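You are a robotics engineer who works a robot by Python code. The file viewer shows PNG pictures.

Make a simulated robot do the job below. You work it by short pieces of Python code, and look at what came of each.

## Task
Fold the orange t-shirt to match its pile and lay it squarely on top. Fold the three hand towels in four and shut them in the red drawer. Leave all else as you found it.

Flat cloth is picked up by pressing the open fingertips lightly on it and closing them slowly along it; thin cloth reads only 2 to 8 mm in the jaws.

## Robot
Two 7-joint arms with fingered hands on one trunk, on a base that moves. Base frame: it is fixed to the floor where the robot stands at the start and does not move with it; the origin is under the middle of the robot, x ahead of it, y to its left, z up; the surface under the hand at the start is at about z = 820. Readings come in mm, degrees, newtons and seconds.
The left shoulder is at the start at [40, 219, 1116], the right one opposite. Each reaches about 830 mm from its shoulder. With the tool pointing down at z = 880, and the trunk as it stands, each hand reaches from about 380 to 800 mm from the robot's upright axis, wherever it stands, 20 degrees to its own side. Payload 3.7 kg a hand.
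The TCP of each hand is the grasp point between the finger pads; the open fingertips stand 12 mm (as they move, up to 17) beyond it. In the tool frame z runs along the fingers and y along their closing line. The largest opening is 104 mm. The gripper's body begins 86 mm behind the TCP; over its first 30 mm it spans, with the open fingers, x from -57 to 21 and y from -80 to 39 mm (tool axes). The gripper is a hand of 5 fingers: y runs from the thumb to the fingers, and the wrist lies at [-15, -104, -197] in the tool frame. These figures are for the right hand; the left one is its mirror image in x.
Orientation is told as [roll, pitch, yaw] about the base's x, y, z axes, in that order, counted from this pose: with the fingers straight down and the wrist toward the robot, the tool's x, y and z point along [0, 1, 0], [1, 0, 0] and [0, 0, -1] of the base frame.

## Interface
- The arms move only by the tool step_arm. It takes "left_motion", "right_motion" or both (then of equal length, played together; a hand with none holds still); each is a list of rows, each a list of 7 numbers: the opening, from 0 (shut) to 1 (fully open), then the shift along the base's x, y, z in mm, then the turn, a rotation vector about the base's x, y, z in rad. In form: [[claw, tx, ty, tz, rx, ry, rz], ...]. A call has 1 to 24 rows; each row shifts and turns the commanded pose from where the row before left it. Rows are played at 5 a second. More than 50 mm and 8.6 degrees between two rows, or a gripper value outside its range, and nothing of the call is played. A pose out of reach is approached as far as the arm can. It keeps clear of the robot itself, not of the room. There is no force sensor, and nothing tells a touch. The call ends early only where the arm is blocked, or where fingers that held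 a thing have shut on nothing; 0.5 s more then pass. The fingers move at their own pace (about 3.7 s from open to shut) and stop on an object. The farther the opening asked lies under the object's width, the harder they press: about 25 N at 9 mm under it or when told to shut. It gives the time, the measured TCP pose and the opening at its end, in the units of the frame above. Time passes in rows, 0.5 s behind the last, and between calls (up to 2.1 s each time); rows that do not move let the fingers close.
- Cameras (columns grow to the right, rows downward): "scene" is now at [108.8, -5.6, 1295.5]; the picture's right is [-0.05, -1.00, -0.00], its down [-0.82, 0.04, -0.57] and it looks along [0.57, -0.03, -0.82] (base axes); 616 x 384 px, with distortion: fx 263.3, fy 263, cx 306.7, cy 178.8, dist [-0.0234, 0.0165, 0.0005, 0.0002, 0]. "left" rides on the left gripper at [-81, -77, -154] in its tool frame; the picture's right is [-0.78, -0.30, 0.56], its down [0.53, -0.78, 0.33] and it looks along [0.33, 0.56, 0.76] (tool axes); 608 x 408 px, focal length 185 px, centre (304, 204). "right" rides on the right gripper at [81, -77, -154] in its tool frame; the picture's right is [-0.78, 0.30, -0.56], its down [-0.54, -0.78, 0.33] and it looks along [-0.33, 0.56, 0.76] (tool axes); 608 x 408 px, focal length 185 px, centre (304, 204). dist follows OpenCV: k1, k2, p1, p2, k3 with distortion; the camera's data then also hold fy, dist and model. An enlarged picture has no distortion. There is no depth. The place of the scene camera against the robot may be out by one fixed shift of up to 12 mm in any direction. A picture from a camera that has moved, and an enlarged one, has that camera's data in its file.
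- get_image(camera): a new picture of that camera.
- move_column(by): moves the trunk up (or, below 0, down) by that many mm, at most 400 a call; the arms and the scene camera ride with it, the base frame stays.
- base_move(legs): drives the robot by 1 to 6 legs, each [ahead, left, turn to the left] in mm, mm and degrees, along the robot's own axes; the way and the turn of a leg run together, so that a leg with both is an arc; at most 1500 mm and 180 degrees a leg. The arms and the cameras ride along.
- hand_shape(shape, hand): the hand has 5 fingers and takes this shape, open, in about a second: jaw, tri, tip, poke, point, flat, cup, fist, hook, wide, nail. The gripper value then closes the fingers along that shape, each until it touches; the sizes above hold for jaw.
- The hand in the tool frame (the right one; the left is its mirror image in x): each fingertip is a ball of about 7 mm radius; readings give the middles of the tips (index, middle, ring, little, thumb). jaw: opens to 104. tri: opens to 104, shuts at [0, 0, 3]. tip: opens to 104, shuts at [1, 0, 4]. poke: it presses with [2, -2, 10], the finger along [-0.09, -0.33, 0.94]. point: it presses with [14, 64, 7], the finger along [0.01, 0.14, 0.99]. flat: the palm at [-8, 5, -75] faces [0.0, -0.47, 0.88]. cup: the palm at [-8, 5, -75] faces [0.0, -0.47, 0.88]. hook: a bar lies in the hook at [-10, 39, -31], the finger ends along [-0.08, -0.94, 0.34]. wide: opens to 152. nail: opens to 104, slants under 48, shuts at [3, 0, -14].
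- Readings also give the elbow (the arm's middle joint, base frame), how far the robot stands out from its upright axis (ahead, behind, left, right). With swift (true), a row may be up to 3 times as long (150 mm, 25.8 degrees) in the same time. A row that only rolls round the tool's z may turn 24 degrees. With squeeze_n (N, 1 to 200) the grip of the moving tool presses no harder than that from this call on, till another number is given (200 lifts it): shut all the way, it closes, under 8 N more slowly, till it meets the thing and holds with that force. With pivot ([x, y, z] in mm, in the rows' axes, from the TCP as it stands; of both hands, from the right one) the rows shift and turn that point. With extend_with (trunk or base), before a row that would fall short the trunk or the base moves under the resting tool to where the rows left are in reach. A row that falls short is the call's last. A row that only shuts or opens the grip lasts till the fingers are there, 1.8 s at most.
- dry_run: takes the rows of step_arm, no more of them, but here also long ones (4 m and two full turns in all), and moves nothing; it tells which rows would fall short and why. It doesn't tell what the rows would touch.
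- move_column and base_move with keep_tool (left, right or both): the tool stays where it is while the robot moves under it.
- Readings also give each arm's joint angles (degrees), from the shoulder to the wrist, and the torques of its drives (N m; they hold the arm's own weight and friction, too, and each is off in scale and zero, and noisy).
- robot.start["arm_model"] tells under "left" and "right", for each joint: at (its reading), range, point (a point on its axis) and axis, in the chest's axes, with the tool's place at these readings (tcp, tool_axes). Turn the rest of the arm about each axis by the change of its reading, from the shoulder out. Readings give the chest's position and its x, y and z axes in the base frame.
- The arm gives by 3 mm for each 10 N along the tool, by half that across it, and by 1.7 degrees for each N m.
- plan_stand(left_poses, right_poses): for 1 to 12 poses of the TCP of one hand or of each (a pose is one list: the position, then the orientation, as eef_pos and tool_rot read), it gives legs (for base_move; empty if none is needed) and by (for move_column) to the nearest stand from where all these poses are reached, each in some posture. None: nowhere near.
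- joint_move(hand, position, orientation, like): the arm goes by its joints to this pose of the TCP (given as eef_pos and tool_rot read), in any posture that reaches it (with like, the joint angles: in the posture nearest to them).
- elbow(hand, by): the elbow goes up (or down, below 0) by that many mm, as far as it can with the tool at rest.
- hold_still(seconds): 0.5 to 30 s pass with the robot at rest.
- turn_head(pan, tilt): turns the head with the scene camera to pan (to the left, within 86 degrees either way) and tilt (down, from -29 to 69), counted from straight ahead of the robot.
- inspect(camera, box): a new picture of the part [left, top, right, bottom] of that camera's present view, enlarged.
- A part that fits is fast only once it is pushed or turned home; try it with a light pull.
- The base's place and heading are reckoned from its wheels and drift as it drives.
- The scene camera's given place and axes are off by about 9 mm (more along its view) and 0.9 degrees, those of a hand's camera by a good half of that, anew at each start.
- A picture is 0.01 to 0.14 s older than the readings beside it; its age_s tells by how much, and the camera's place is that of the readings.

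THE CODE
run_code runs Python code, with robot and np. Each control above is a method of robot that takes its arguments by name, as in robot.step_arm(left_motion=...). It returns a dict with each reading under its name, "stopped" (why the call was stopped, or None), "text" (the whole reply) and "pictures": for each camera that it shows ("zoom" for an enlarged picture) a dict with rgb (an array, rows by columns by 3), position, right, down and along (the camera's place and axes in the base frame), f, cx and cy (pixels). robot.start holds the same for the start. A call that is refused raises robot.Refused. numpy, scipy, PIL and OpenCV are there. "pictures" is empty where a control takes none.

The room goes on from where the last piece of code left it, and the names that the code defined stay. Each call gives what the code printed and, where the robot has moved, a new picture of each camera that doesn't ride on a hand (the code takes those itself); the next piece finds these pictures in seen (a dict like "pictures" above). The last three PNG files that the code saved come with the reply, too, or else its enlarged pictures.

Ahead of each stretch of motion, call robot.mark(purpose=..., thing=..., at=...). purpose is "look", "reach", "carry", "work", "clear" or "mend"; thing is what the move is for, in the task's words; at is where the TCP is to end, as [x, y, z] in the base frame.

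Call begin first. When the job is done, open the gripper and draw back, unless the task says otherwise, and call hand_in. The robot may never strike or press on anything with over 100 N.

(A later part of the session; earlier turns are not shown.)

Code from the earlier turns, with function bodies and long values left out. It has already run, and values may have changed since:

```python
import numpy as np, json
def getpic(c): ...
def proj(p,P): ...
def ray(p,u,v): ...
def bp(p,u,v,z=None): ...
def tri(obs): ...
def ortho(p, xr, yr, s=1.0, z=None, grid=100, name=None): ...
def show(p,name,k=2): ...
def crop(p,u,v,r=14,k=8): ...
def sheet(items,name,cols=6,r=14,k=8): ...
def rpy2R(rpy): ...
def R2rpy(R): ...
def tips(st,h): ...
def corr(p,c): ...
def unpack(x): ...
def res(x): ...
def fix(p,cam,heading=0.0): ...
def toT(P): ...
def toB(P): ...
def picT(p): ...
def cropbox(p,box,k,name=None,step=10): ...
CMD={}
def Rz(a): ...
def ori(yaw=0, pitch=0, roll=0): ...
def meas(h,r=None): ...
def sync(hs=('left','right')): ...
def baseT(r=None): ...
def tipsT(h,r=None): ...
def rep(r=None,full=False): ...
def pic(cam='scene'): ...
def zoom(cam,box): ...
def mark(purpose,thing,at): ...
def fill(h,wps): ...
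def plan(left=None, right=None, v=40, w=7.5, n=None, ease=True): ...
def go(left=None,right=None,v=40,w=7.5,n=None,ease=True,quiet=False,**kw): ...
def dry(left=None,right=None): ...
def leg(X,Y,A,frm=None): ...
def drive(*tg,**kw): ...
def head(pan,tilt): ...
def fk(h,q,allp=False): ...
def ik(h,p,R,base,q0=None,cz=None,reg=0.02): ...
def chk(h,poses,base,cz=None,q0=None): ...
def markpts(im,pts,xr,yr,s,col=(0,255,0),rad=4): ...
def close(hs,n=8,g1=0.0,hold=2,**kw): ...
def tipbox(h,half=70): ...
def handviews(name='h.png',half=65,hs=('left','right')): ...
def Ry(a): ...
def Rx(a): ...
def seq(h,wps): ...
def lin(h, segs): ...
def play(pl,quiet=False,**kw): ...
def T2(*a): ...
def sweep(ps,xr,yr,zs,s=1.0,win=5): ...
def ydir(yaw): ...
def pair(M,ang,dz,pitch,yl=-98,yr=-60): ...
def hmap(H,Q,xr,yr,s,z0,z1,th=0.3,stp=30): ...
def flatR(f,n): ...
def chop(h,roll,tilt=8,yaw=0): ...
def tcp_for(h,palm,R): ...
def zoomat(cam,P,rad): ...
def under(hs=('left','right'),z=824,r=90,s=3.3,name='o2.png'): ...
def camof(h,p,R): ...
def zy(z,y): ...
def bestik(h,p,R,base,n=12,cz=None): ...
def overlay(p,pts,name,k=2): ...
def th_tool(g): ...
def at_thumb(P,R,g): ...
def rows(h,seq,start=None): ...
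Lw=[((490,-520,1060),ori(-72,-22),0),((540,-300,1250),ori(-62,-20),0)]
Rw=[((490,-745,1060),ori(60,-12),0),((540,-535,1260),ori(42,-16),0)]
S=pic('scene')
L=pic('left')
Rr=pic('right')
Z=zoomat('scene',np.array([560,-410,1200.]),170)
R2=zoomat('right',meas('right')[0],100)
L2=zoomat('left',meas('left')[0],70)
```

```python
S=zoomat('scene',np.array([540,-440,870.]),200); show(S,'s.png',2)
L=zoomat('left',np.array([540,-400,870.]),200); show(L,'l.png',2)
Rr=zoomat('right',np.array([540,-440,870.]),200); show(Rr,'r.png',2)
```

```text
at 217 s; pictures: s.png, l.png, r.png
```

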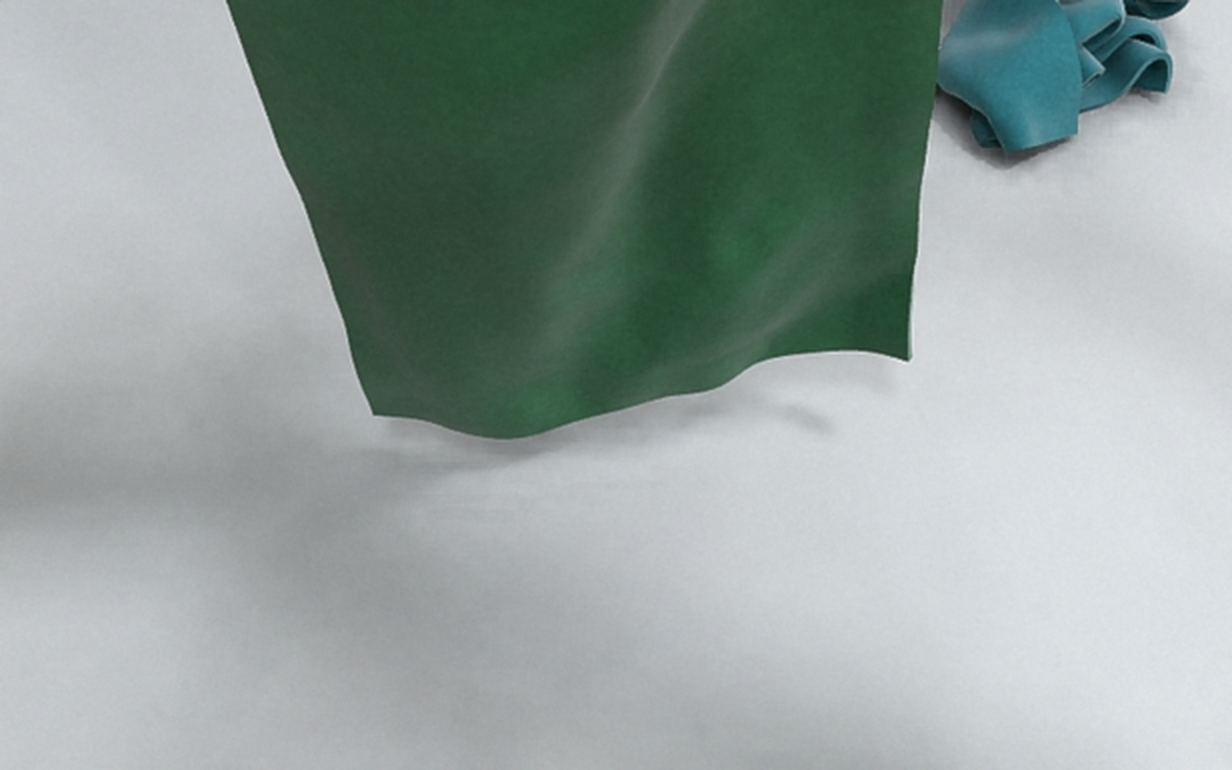

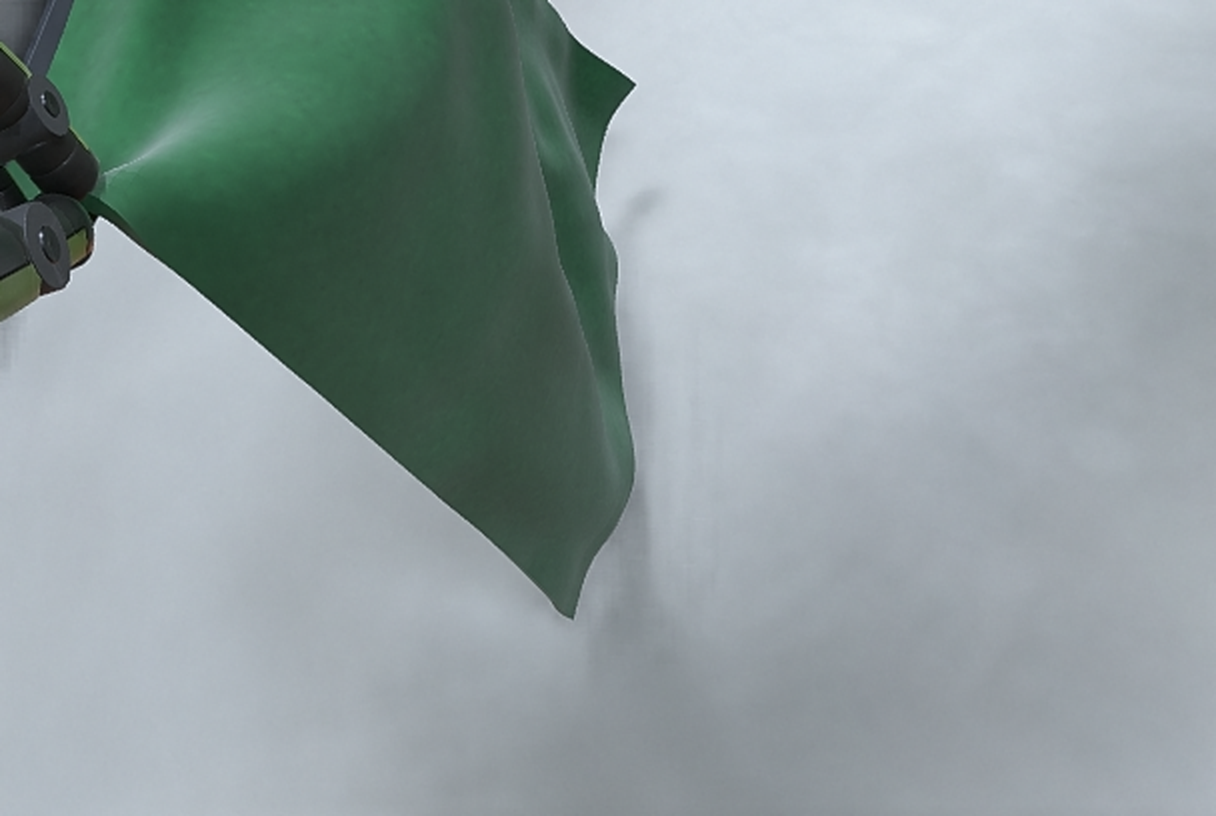

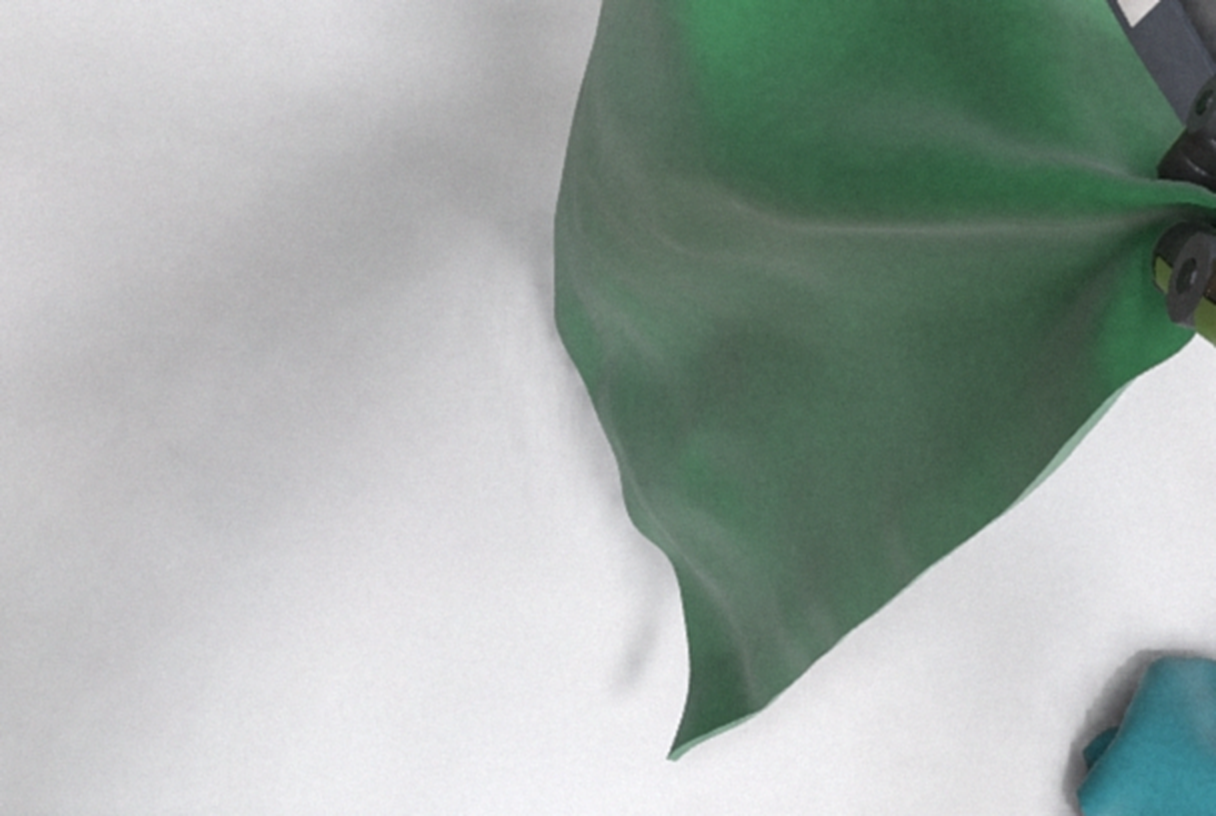

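```python
print('D',T2((S,373,414),(L,573,618)))
print('C',T2((S,910,360),(L,635,85),(Rr,672,759)))
print('mid',T2((S,505,439),(L,634,470),(Rr,556,320)))
print('mid2',T2((S,715,388),(L,618,262),(Rr,630,520)))
```

```text
D (array([ 564., -310.,  850.]), array([0.2, 0.2]))
C (array([ 520., -591.,  875.]), array([2.7, 2.2, 0.6]))
mid (array([ 536., -379.,  846.]), array([1.9, 1.2, 0.8]))
mid2 (array([ 538., -490.,  854.]), array([3. , 2.5, 1. ]))
at 217 s; pictures: none, as the robot has not moved
```

```python
b=baseT()
for nearh,farh in (('left','right'),('right','left')):
    print('near',nearh)
    for h,X in ((nearh,412),(farh,565)):
        yaw=-90 if h=='left' else 90
        for Y,z in ((-215,832),(-360,960),(-505,850)):
            r=robot.dry_run(**{h+'_motion':rows(h,[(np.array([X,Y,z],float),ori(yaw,0),0)])})
            print(h,X,Y,r['text'][:200].split('\n')[0])
```

```text
near left
left 412 -215 every row is in reach
left 412 -360 every row is in reach
left 412 -505 every row is in reach
right 565 -215 every row is in reach
right 565 -360 every row is in reach
right 565 -505 every row is in reach
near right
right 412 -215 every row is in reach
right 412 -360 every row is in reach
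right 412 -505 every row is in reach
left 565 -215 every row is in reach
left 565 -360 every row is in reach
left 565 -505 every row is in reach
at 217 s; pictures: scene
```

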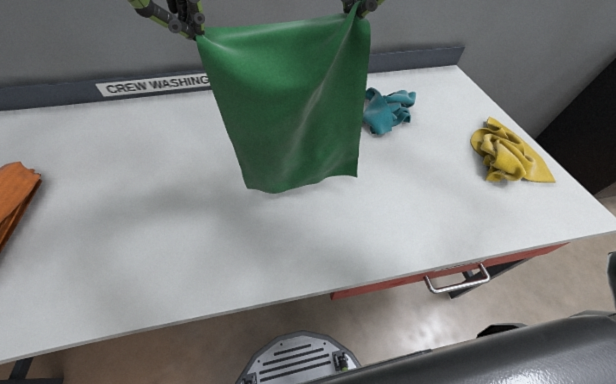

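```python
Lw=[((620,-270,1252),ori(-62,-20),0),((648,-252,1236),ori(-62,-20),0),((580,-248,1190),ori(-64,-20),0),((480,-246,1100),ori(-68,-18),0),((375,-246,1000),ori(-72,-16),0)]
Rw=[((620,-510,1256),ori(40,-16),0),((648,-494,1238),ori(40,-16),0),((580,-492,1190),ori(40,-14),0),((480,-491,1100),ori(44,-10),0),((375,-491,1000),ori(48,-6),0)]
r=dry(left=Lw,right=Rw)
if r['text'].startswith('every row'):
    mark('work','green towel',Lw[-1][0])
    go(left=Lw,right=Rw,v=26)
    S=pic('scene'); show(S,'s.png',2)
    L=pic('left'); show(L,'l.png',2)
    Rr=pic('right'); show(Rr,'r.png',2)
```

```text
right hand would fall short: row 5 (row 5: joint 4 at its end (1 is at the shoulder); short by 5.0 mm and 0.0 degrees; the last pose is in reach with the trunk moved by -100.0 mm; with extend_with the robot looks for a place from which the rows are in reach)
left fingertips at the last pose, as now bent (base frame): [[430.0, -138.0, 998.0], [443.0, -125.0, 998.0], [454.0, -112.0, 1000.0], [465.0, -103.0, 1013.0], [428.0, -124.0, 998.0]]
right fingertips at the last pose, as now bent (base frame): [[500.0, -347.0, 997.0], [515.0, -355.0, 997.0], [529.0, -367.0, 999.0], [541.0, -372.0, 1013.0], [498.0, -366.0, 998.0]]
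at 217 s; pictures: scene
```

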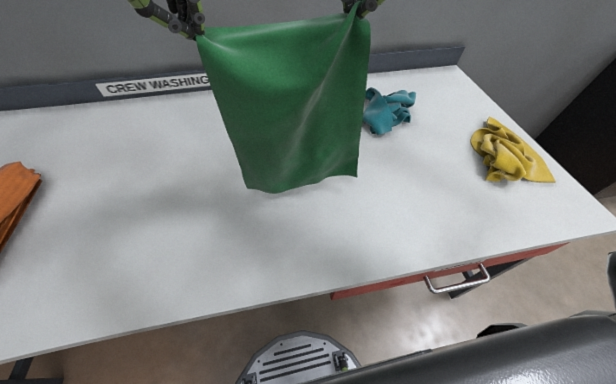

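```python
Lw=[((620,-270,1252),ori(-62,-20),0),((652,-252,1236),ori(-62,-20),0),((585,-248,1190),ori(-64,-20),0),((485,-246,1100),ori(-68,-18),0),((382,-246,1000),ori(-72,-16),0)]
Rw=[((620,-510,1256),ori(40,-16),0),((652,-494,1238),ori(40,-16),0),((585,-492,1190),ori(42,-12),0),((485,-491,1100),ori(48,-6),0),((382,-491,1000),ori(54,0),0)]
r=dry(left=Lw,right=Rw)
if r['text'].startswith('every row'):
    mark('work','green towel',Lw[-1][0])
    go(left=Lw,right=Rw,v=26)
    S=pic('scene'); show(S,'s.png',2)
    L=pic('left'); show(L,'l.png',2)
    Rr=pic('right'); show(Rr,'r.png',2)
```

```text
every row is in reach
left fingertips at the last pose, as now bent (base frame): [[436.0, -136.0, 998.0], [449.0, -123.0, 998.0], [461.0, -110.0, 1000.0], [472.0, -101.0, 1013.0], [434.0, -122.0, 998.0]]
right fingertips at the last pose, as now bent (base frame): [[505.0, -346.0, 996.0], [521.0, -352.0, 996.0], [536.0, -362.0, 999.0], [550.0, -364.0, 1012.0], [505.0, -365.0, 999.0]]
t 221.8 stopped: None base [  40.38 -348.55   -0.1 ] chest z 1228.5
  left T [ 382.1 -245.2  999.6] rpy [  0.1 -16.  -72. ] err [ 0.1  0.8 -0.4] w 3.4 tipz [ 997.   998.  1000.  1013.5  997.4] elb [ 205.  161. 1195.]
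  right T [ 381.5 -489.2  999.5] rpy [-0.3  0.1 54. ] err [-0.5  1.8 -0.5] w 8.6 tipz [ 995.9  995.1  998.5 1011.   998.5] elb [ 219. -853. 1218.]
at 223 s; pictures: scene, s.png, l.png, r.png
```

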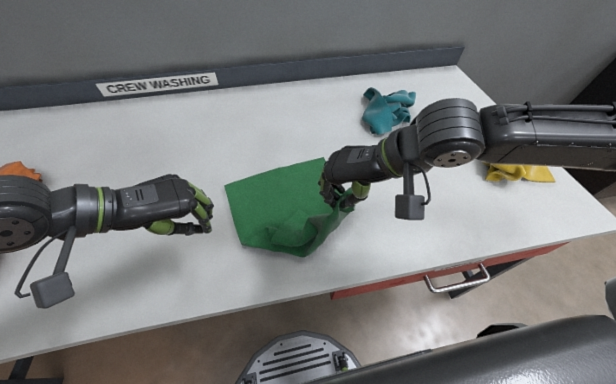

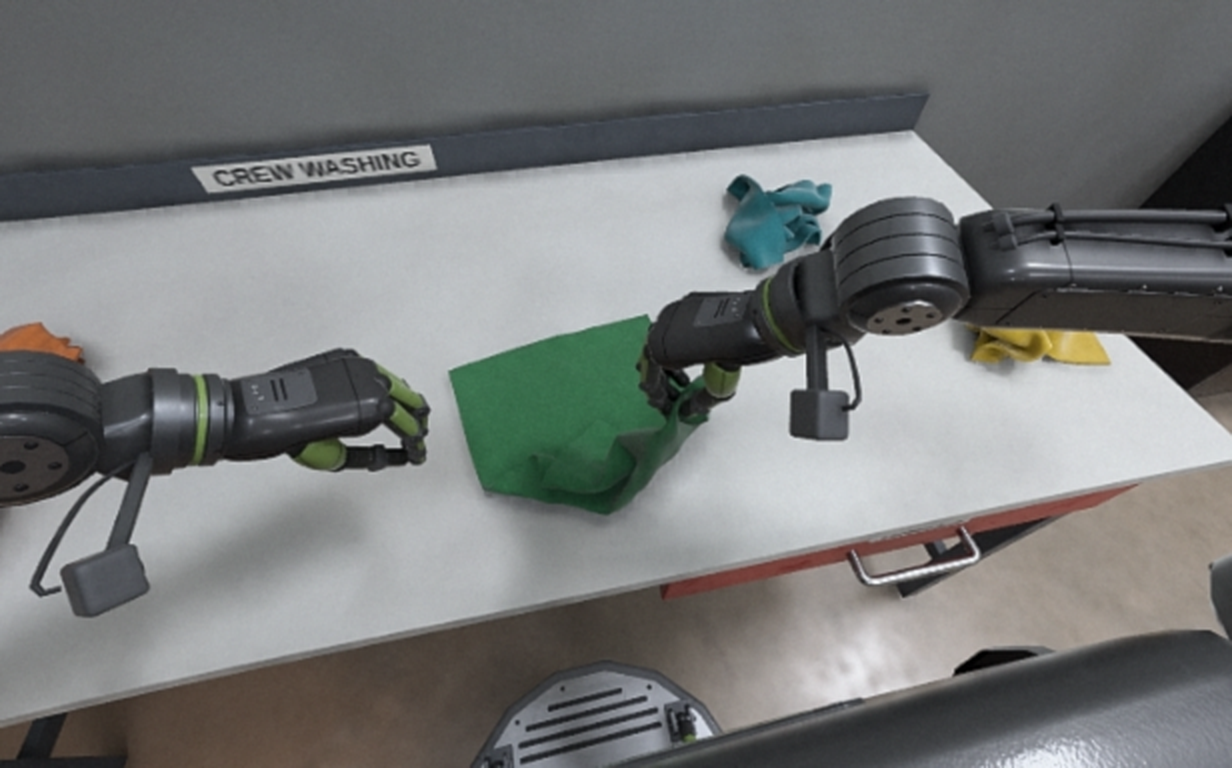

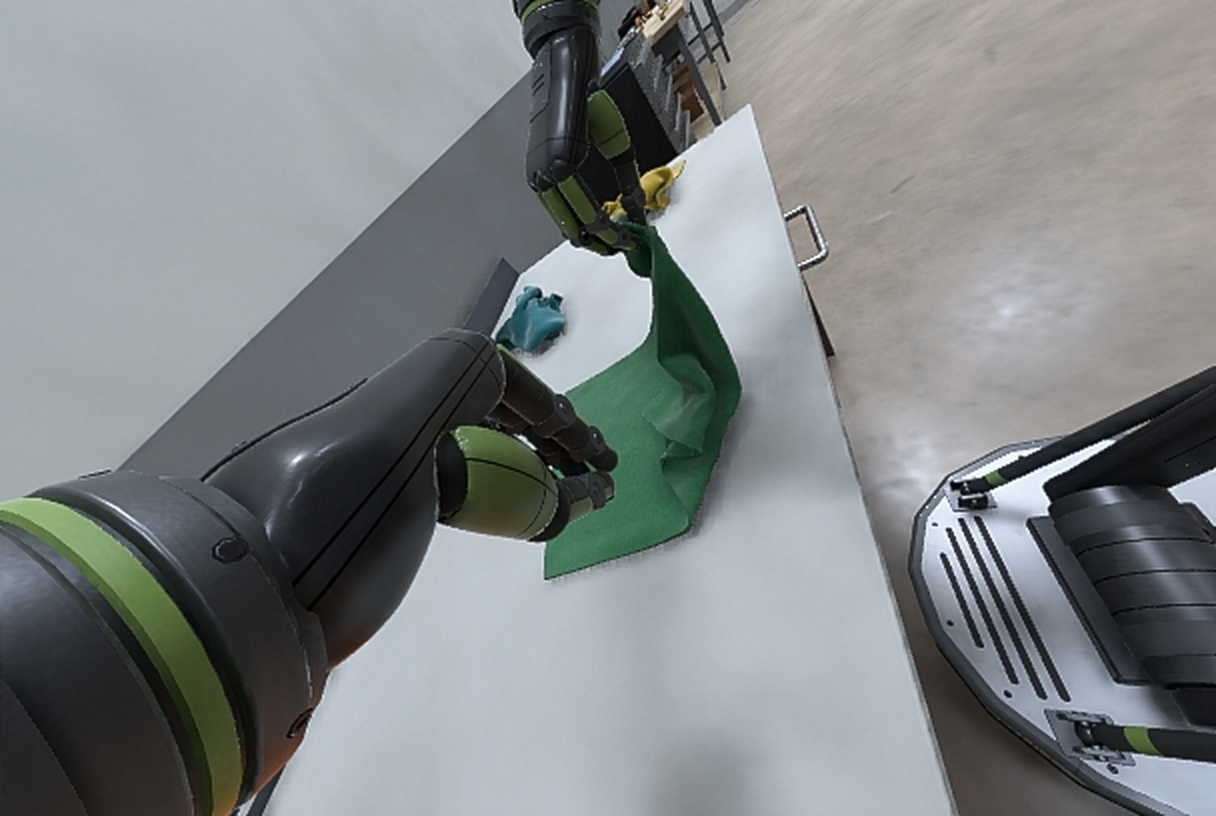

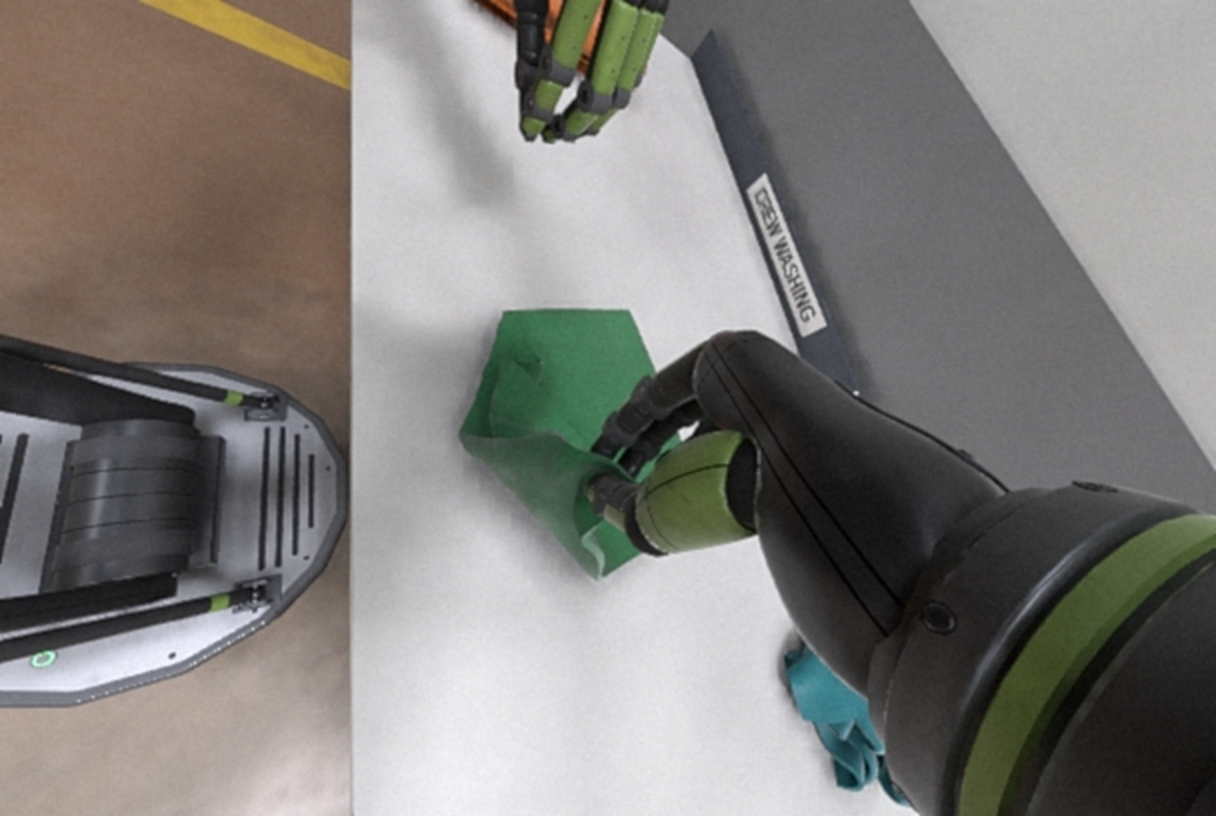

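```python
Z=zoomat('scene',np.array([480,-400,850.]),190); show(Z,'s.png',2)
L=zoomat('left',np.array([440,-380,850.]),150); show(L,'l.png',2)
Rr=zoomat('right',np.array([450,-350,850.]),130); show(Rr,'r.png',2)
```

```text
at 223 s; pictures: s.png, l.png, r.png
```

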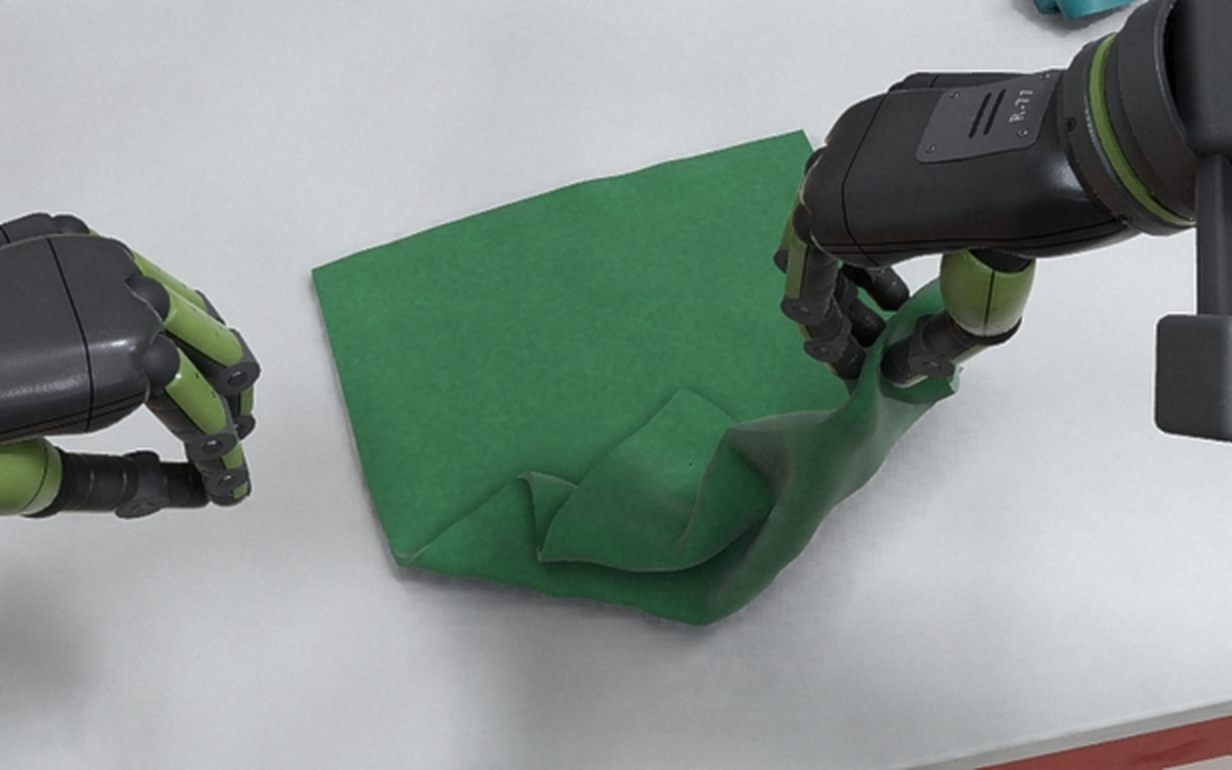

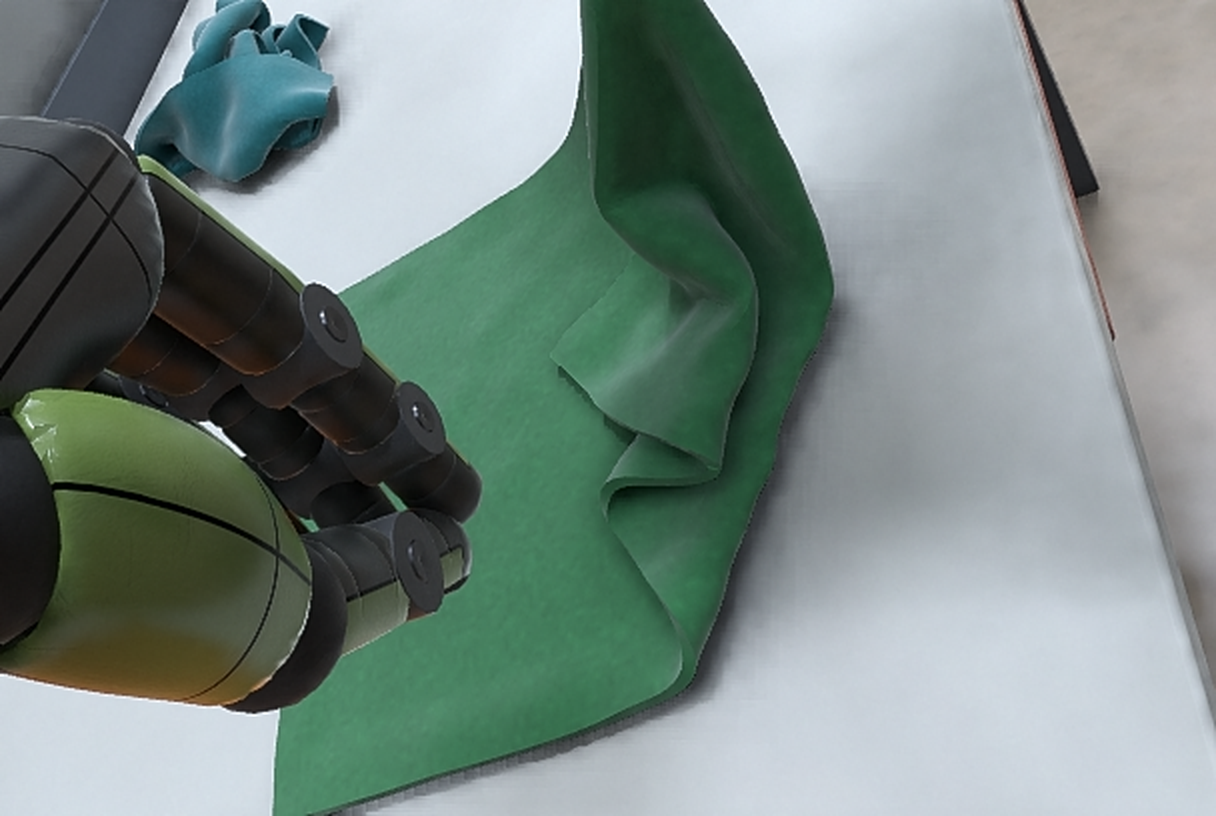

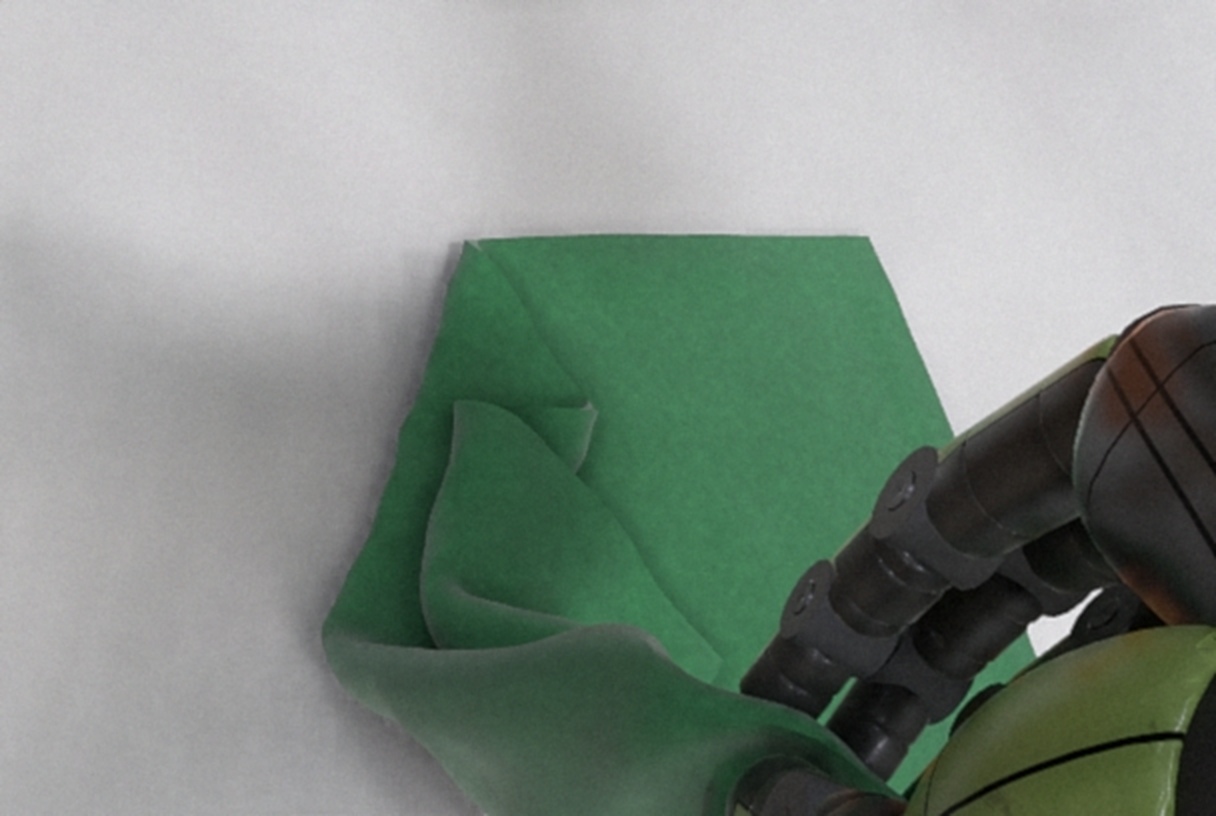

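```python
print('A',T2((Z,685,390),(L,552,358),(Rr,720,662)))
print('fold pt1',T2((Z,538,558),(L,720,470),(Rr,456,402)))
print('fold pt2',T2((Z,524,474),(L,603,488),(Rr,594,406)))
print('fold pt3',T2((Z,402,562),(L,688,688),(Rr,468,243)))
print('D',T2((Z,313,270),(Rr,869,237)), bp(Z,313/2,270/2,825), 'C',bp(Z,803/2,130/2,825))
print('AB pts',T2((Z,728,432),(L,597,205),(Rr,640,630)))
print('near',bp(Z,705/2,624/2,828))
o=ortho(Z,(300,680),(-620,-180),s=2,z=828,grid=50,name='o.png')
```

```text
A (array([ 482., -432.,  833.]), array([1.5, 1.3, 1.8]))
fold pt1 (array([ 401., -348.,  844.]), array([0.5, 0.9, 0.9]))
fold pt2 (array([ 443., -348.,  850.]), array([1.1, 0.9, 1.6]))
fold pt3 (array([ 420., -283.,  830.]), array([2.4, 1.5, 1.2]))
D (array([ 602., -249.,  831.]), array([1., 1.])) [ 605.06 -247.51  825.  ] C [ 651.71 -540.5   825.  ]
AB pts (array([ 419., -437.,  897.]), array([3.3, 1.4, 2.6]))
near [ 360.76 -418.32  828.  ]
at 223 s; pictures: o.png
```

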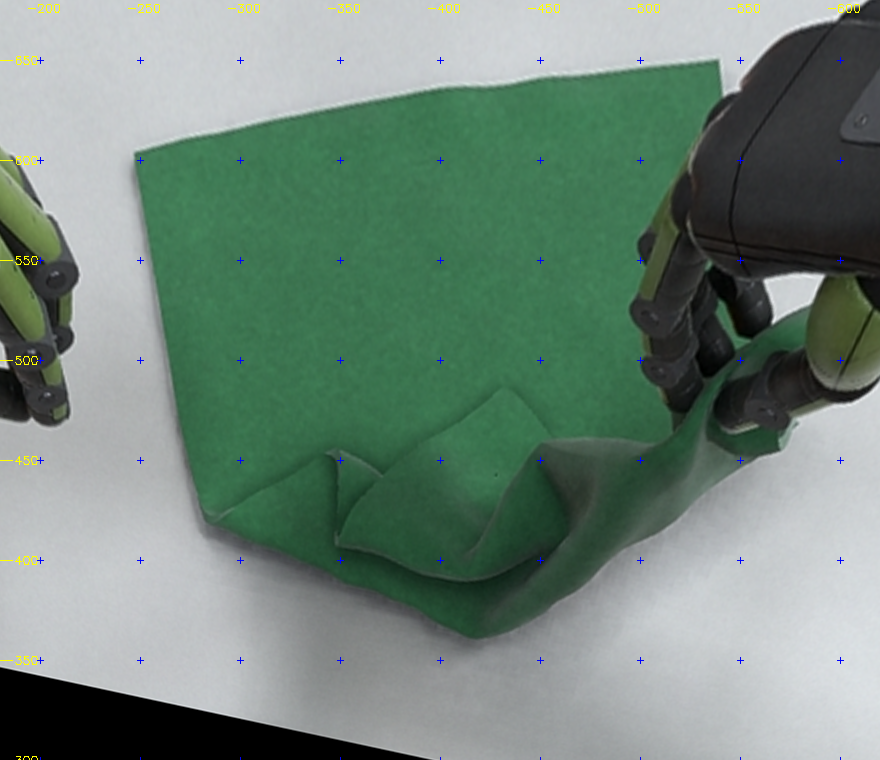

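```python
pD=np.array([576,-288.]); pC=np.array([612,-511.5])
mark('mend','green towel',(*pC,868))
# set B down, open, go on to C; left goes to D meanwhile
a=plan(right=[((400,-545,890),ori(58,0),0)],v=30)['right']
ok=play({'right':a+[(a[-1][0],a[-1][1],0.3)], 'left':plan(left=[((500,-270,930),ori(-50,-6),0.55)],n=len(a)+1)['left']},quiet=True)
go(left=[((550,-282,895),ori(-41,-2),0.55),((*pD,868),ori(-36,0),0.55)],right=[((480,-540,935),ori(56,0),0.5),((*pC,868),ori(54,0),0.55)],v=35)
under(z=825)
S=pic('scene'); show(S,'s.png',2)
```

```text
t 227.7 stopped: None base [  40.29 -348.52   -0.1 ] chest z 1228.2
  left T [ 576.3 -287.3  867.5] rpy [  0.1   0.1 -36.1] err [ 0.3  0.7 -0.5] w 56.8 tipz [863.7 863.9 868.5 879.8 864.7] elb [ 339.   26. 1128.]
  right T [ 611.9 -510.6  867.1] rpy [-0.1  0.  53.7] err [-0.1  0.9 -0.9] w 55.9 tipz [863.6 862.8 866.6 878.5 863.9] elb [ 326. -757. 1157.]
at 228 s; pictures: scene, o2.png, s.png
```

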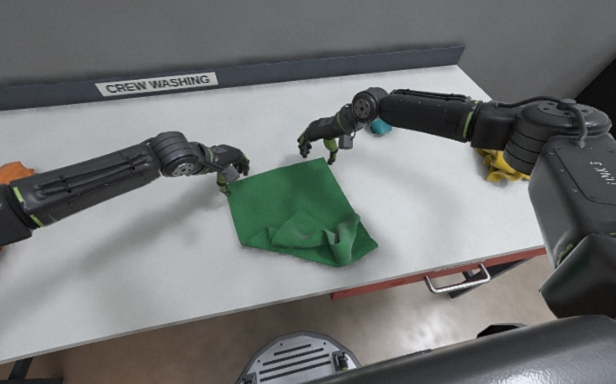

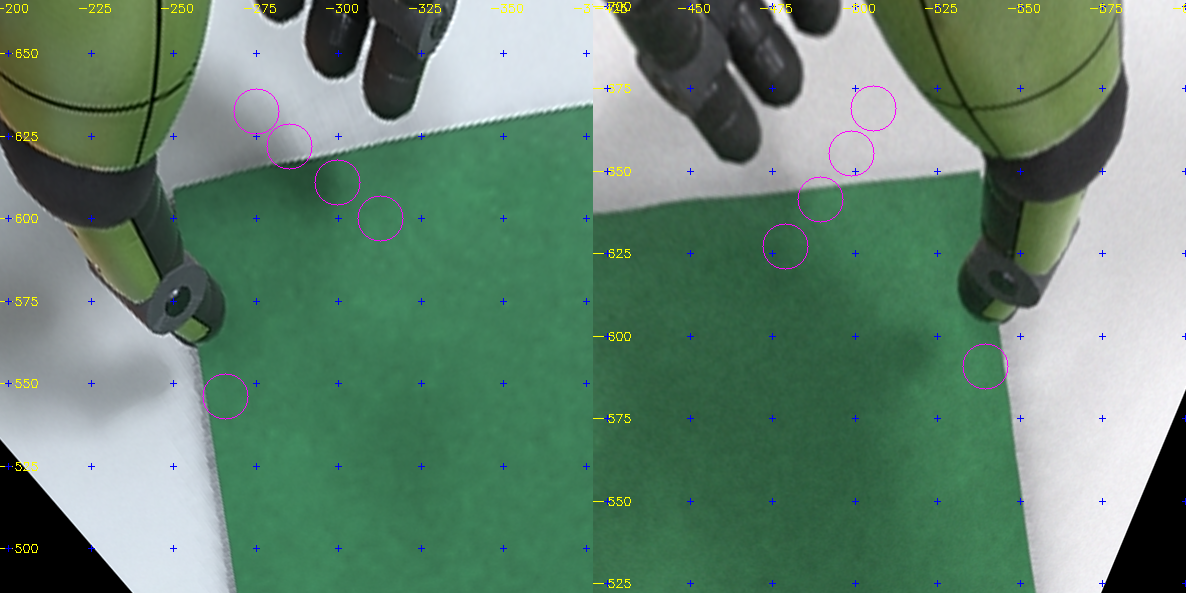

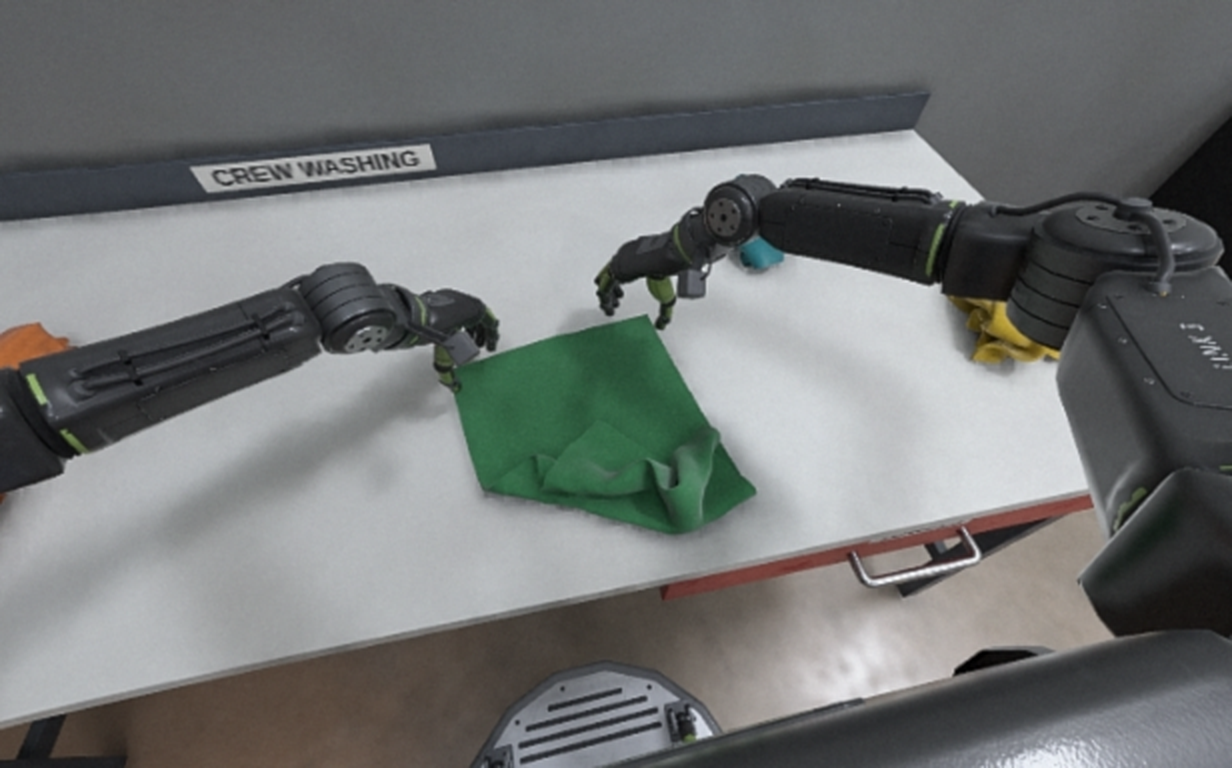

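```python
pl=np.array([577,-290,832.]); pr=np.array([611,-508,830.5])
mark('reach','green towel',pl)
play({'left':lin('left',[(pl+[0,0,8],None,None,2),(pl,None,None,2)]),'right':lin('right',[(pr+[0,0,8],None,None,2),(pr,None,None,2)])})
handviews(half=60)
```

```text
t 229.0 stopped: None base [  40.29 -348.52   -0.1 ] chest z 1228.0
  left T [ 577.8 -290.   834.5] rpy [  0.   -0.2 -36.2] err [0.8 0.  2.5] w 56.9 tipz [830.9 831.  835.6 846.9 831.5] elb [ 337.   16. 1110.]
  right T [ 611.7 -507.   832.1] rpy [-0.2 -0.2 53.7] err [0.7 1.  1.6] w 56.2 tipz [828.7 828.  831.8 843.7 828.8] elb [ 328. -745. 1136.]
at 229 s; pictures: scene, h.png
```

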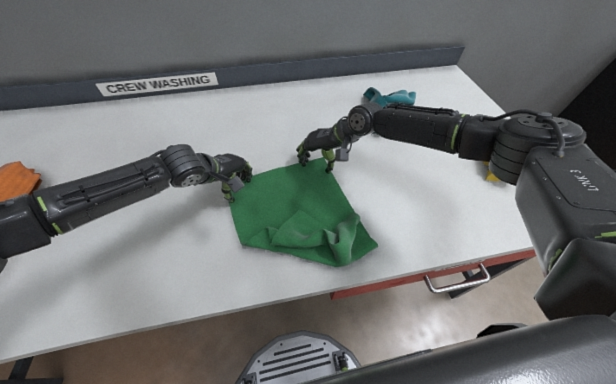

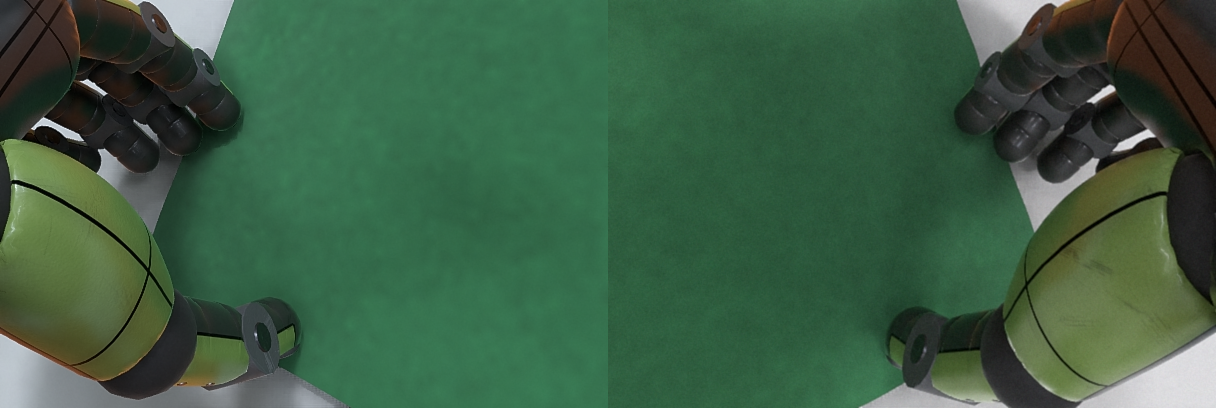

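```python
def pinch(hs,dz,n=10,hold=2,sq=15):
    pl_={}
    for h in hs:
        p,R,g=CMD[h]; p2=p+[0,0,dz[h]]
        pl_[h]=[(p2,R,g*max(0,1-i/n)) for i in range(n+hold+1)]
    return play(pl_,squeeze_n=sq)
pinch(('left','right'),{'left':-1,'right':-2},n=10,sq=18)
handviews(half=60)
```

```text
t 234.3 stopped: None base [  40.29 -348.52   -0.1 ] chest z 1228.0
  left T [ 578.4 -292.6  834.6] rpy [ -0.2  -0.6 -36.3] err [ 1.4 -2.6  3.6] w 8.6 tipz [831.1 831.6 834.3 846.8 834.1] elb [ 338.   16. 1109.]
  right T [ 610.9 -503.2  831.1] rpy [ 0.1 -0.6 53.9] err [-0.1  4.8  2.6] w 15.2 tipz [827.4 828.4 831.3 843.5 832.4] elb [ 327. -744. 1134.]
at 234 s; pictures: scene, h.png
```

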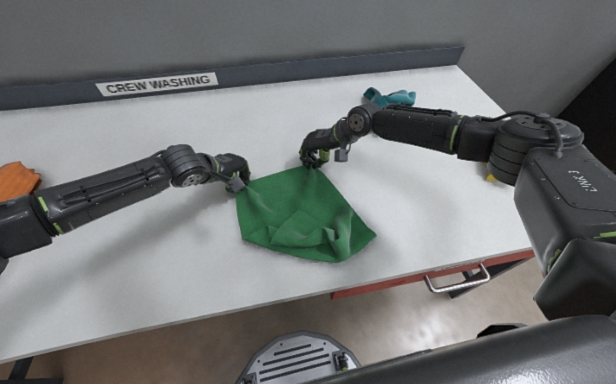

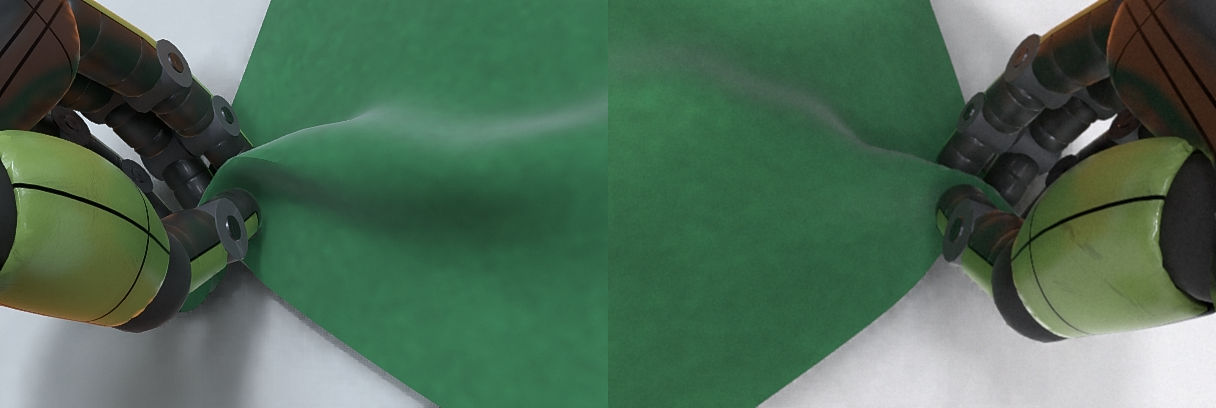

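```python
Lw=[((580,-291,870),ori(-38,-2),0),((600,-286,1060),ori(-43,-10),0),((645,-284,1255),ori(-45,-16),0)]
Rw=[((608,-502,868),ori(52,-2),0),((606,-498,1060),ori(47,-10),0),((645,-496,1255),ori(45,-16),0)]
r=dry(left=Lw,right=Rw)
if r['text'].startswith('every row'):
    mark('work','green towel',Lw[-1][0])
    go(left=Lw,right=Rw,v=36,squeeze_n=14)
    S=pic('scene'); show(S,'s.png',2)
    L=pic('left'); show(L,'l.png',2)
    Rr=pic('right'); show(Rr,'r.png',2)
```

```text
every row is in reach
left fingertips at the last pose, as now bent (base frame): [[710.0, -98.0, 1254.0], [714.0, -81.0, 1255.0], [719.0, -64.0, 1256.0], [724.0, -50.0, 1269.0], [697.0, -85.0, 1254.0]]
right fingertips at the last pose, as now bent (base frame): [[763.0, -270.0, 1255.0], [778.0, -279.0, 1256.0], [790.0, -291.0, 1258.0], [803.0, -299.0, 1270.0], [759.0, -286.0, 1256.0]]
t 240.0 stopped: None base [  40.38 -348.55   -0.1 ] chest z 1228.4
  left T [ 645.9 -283.7 1254.5] rpy [  0.3 -15.8 -44.9] err [ 0.9  0.3 -0.5] w 6.7 tipz [1253.6 1254.5 1256.5 1268.8 1253.4] elb [ 355.   21. 1287.]
  right T [ 644.7 -495.6 1254.3] rpy [ -0.2 -16.2  44.6] err [-0.3  0.4 -0.7] w 12.2 tipz [1254.5 1255.  1257.3 1269.9 1254.6] elb [ 315. -768. 1304.]
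at 241 s; pictures: scene, s.png, l.png, r.png
```

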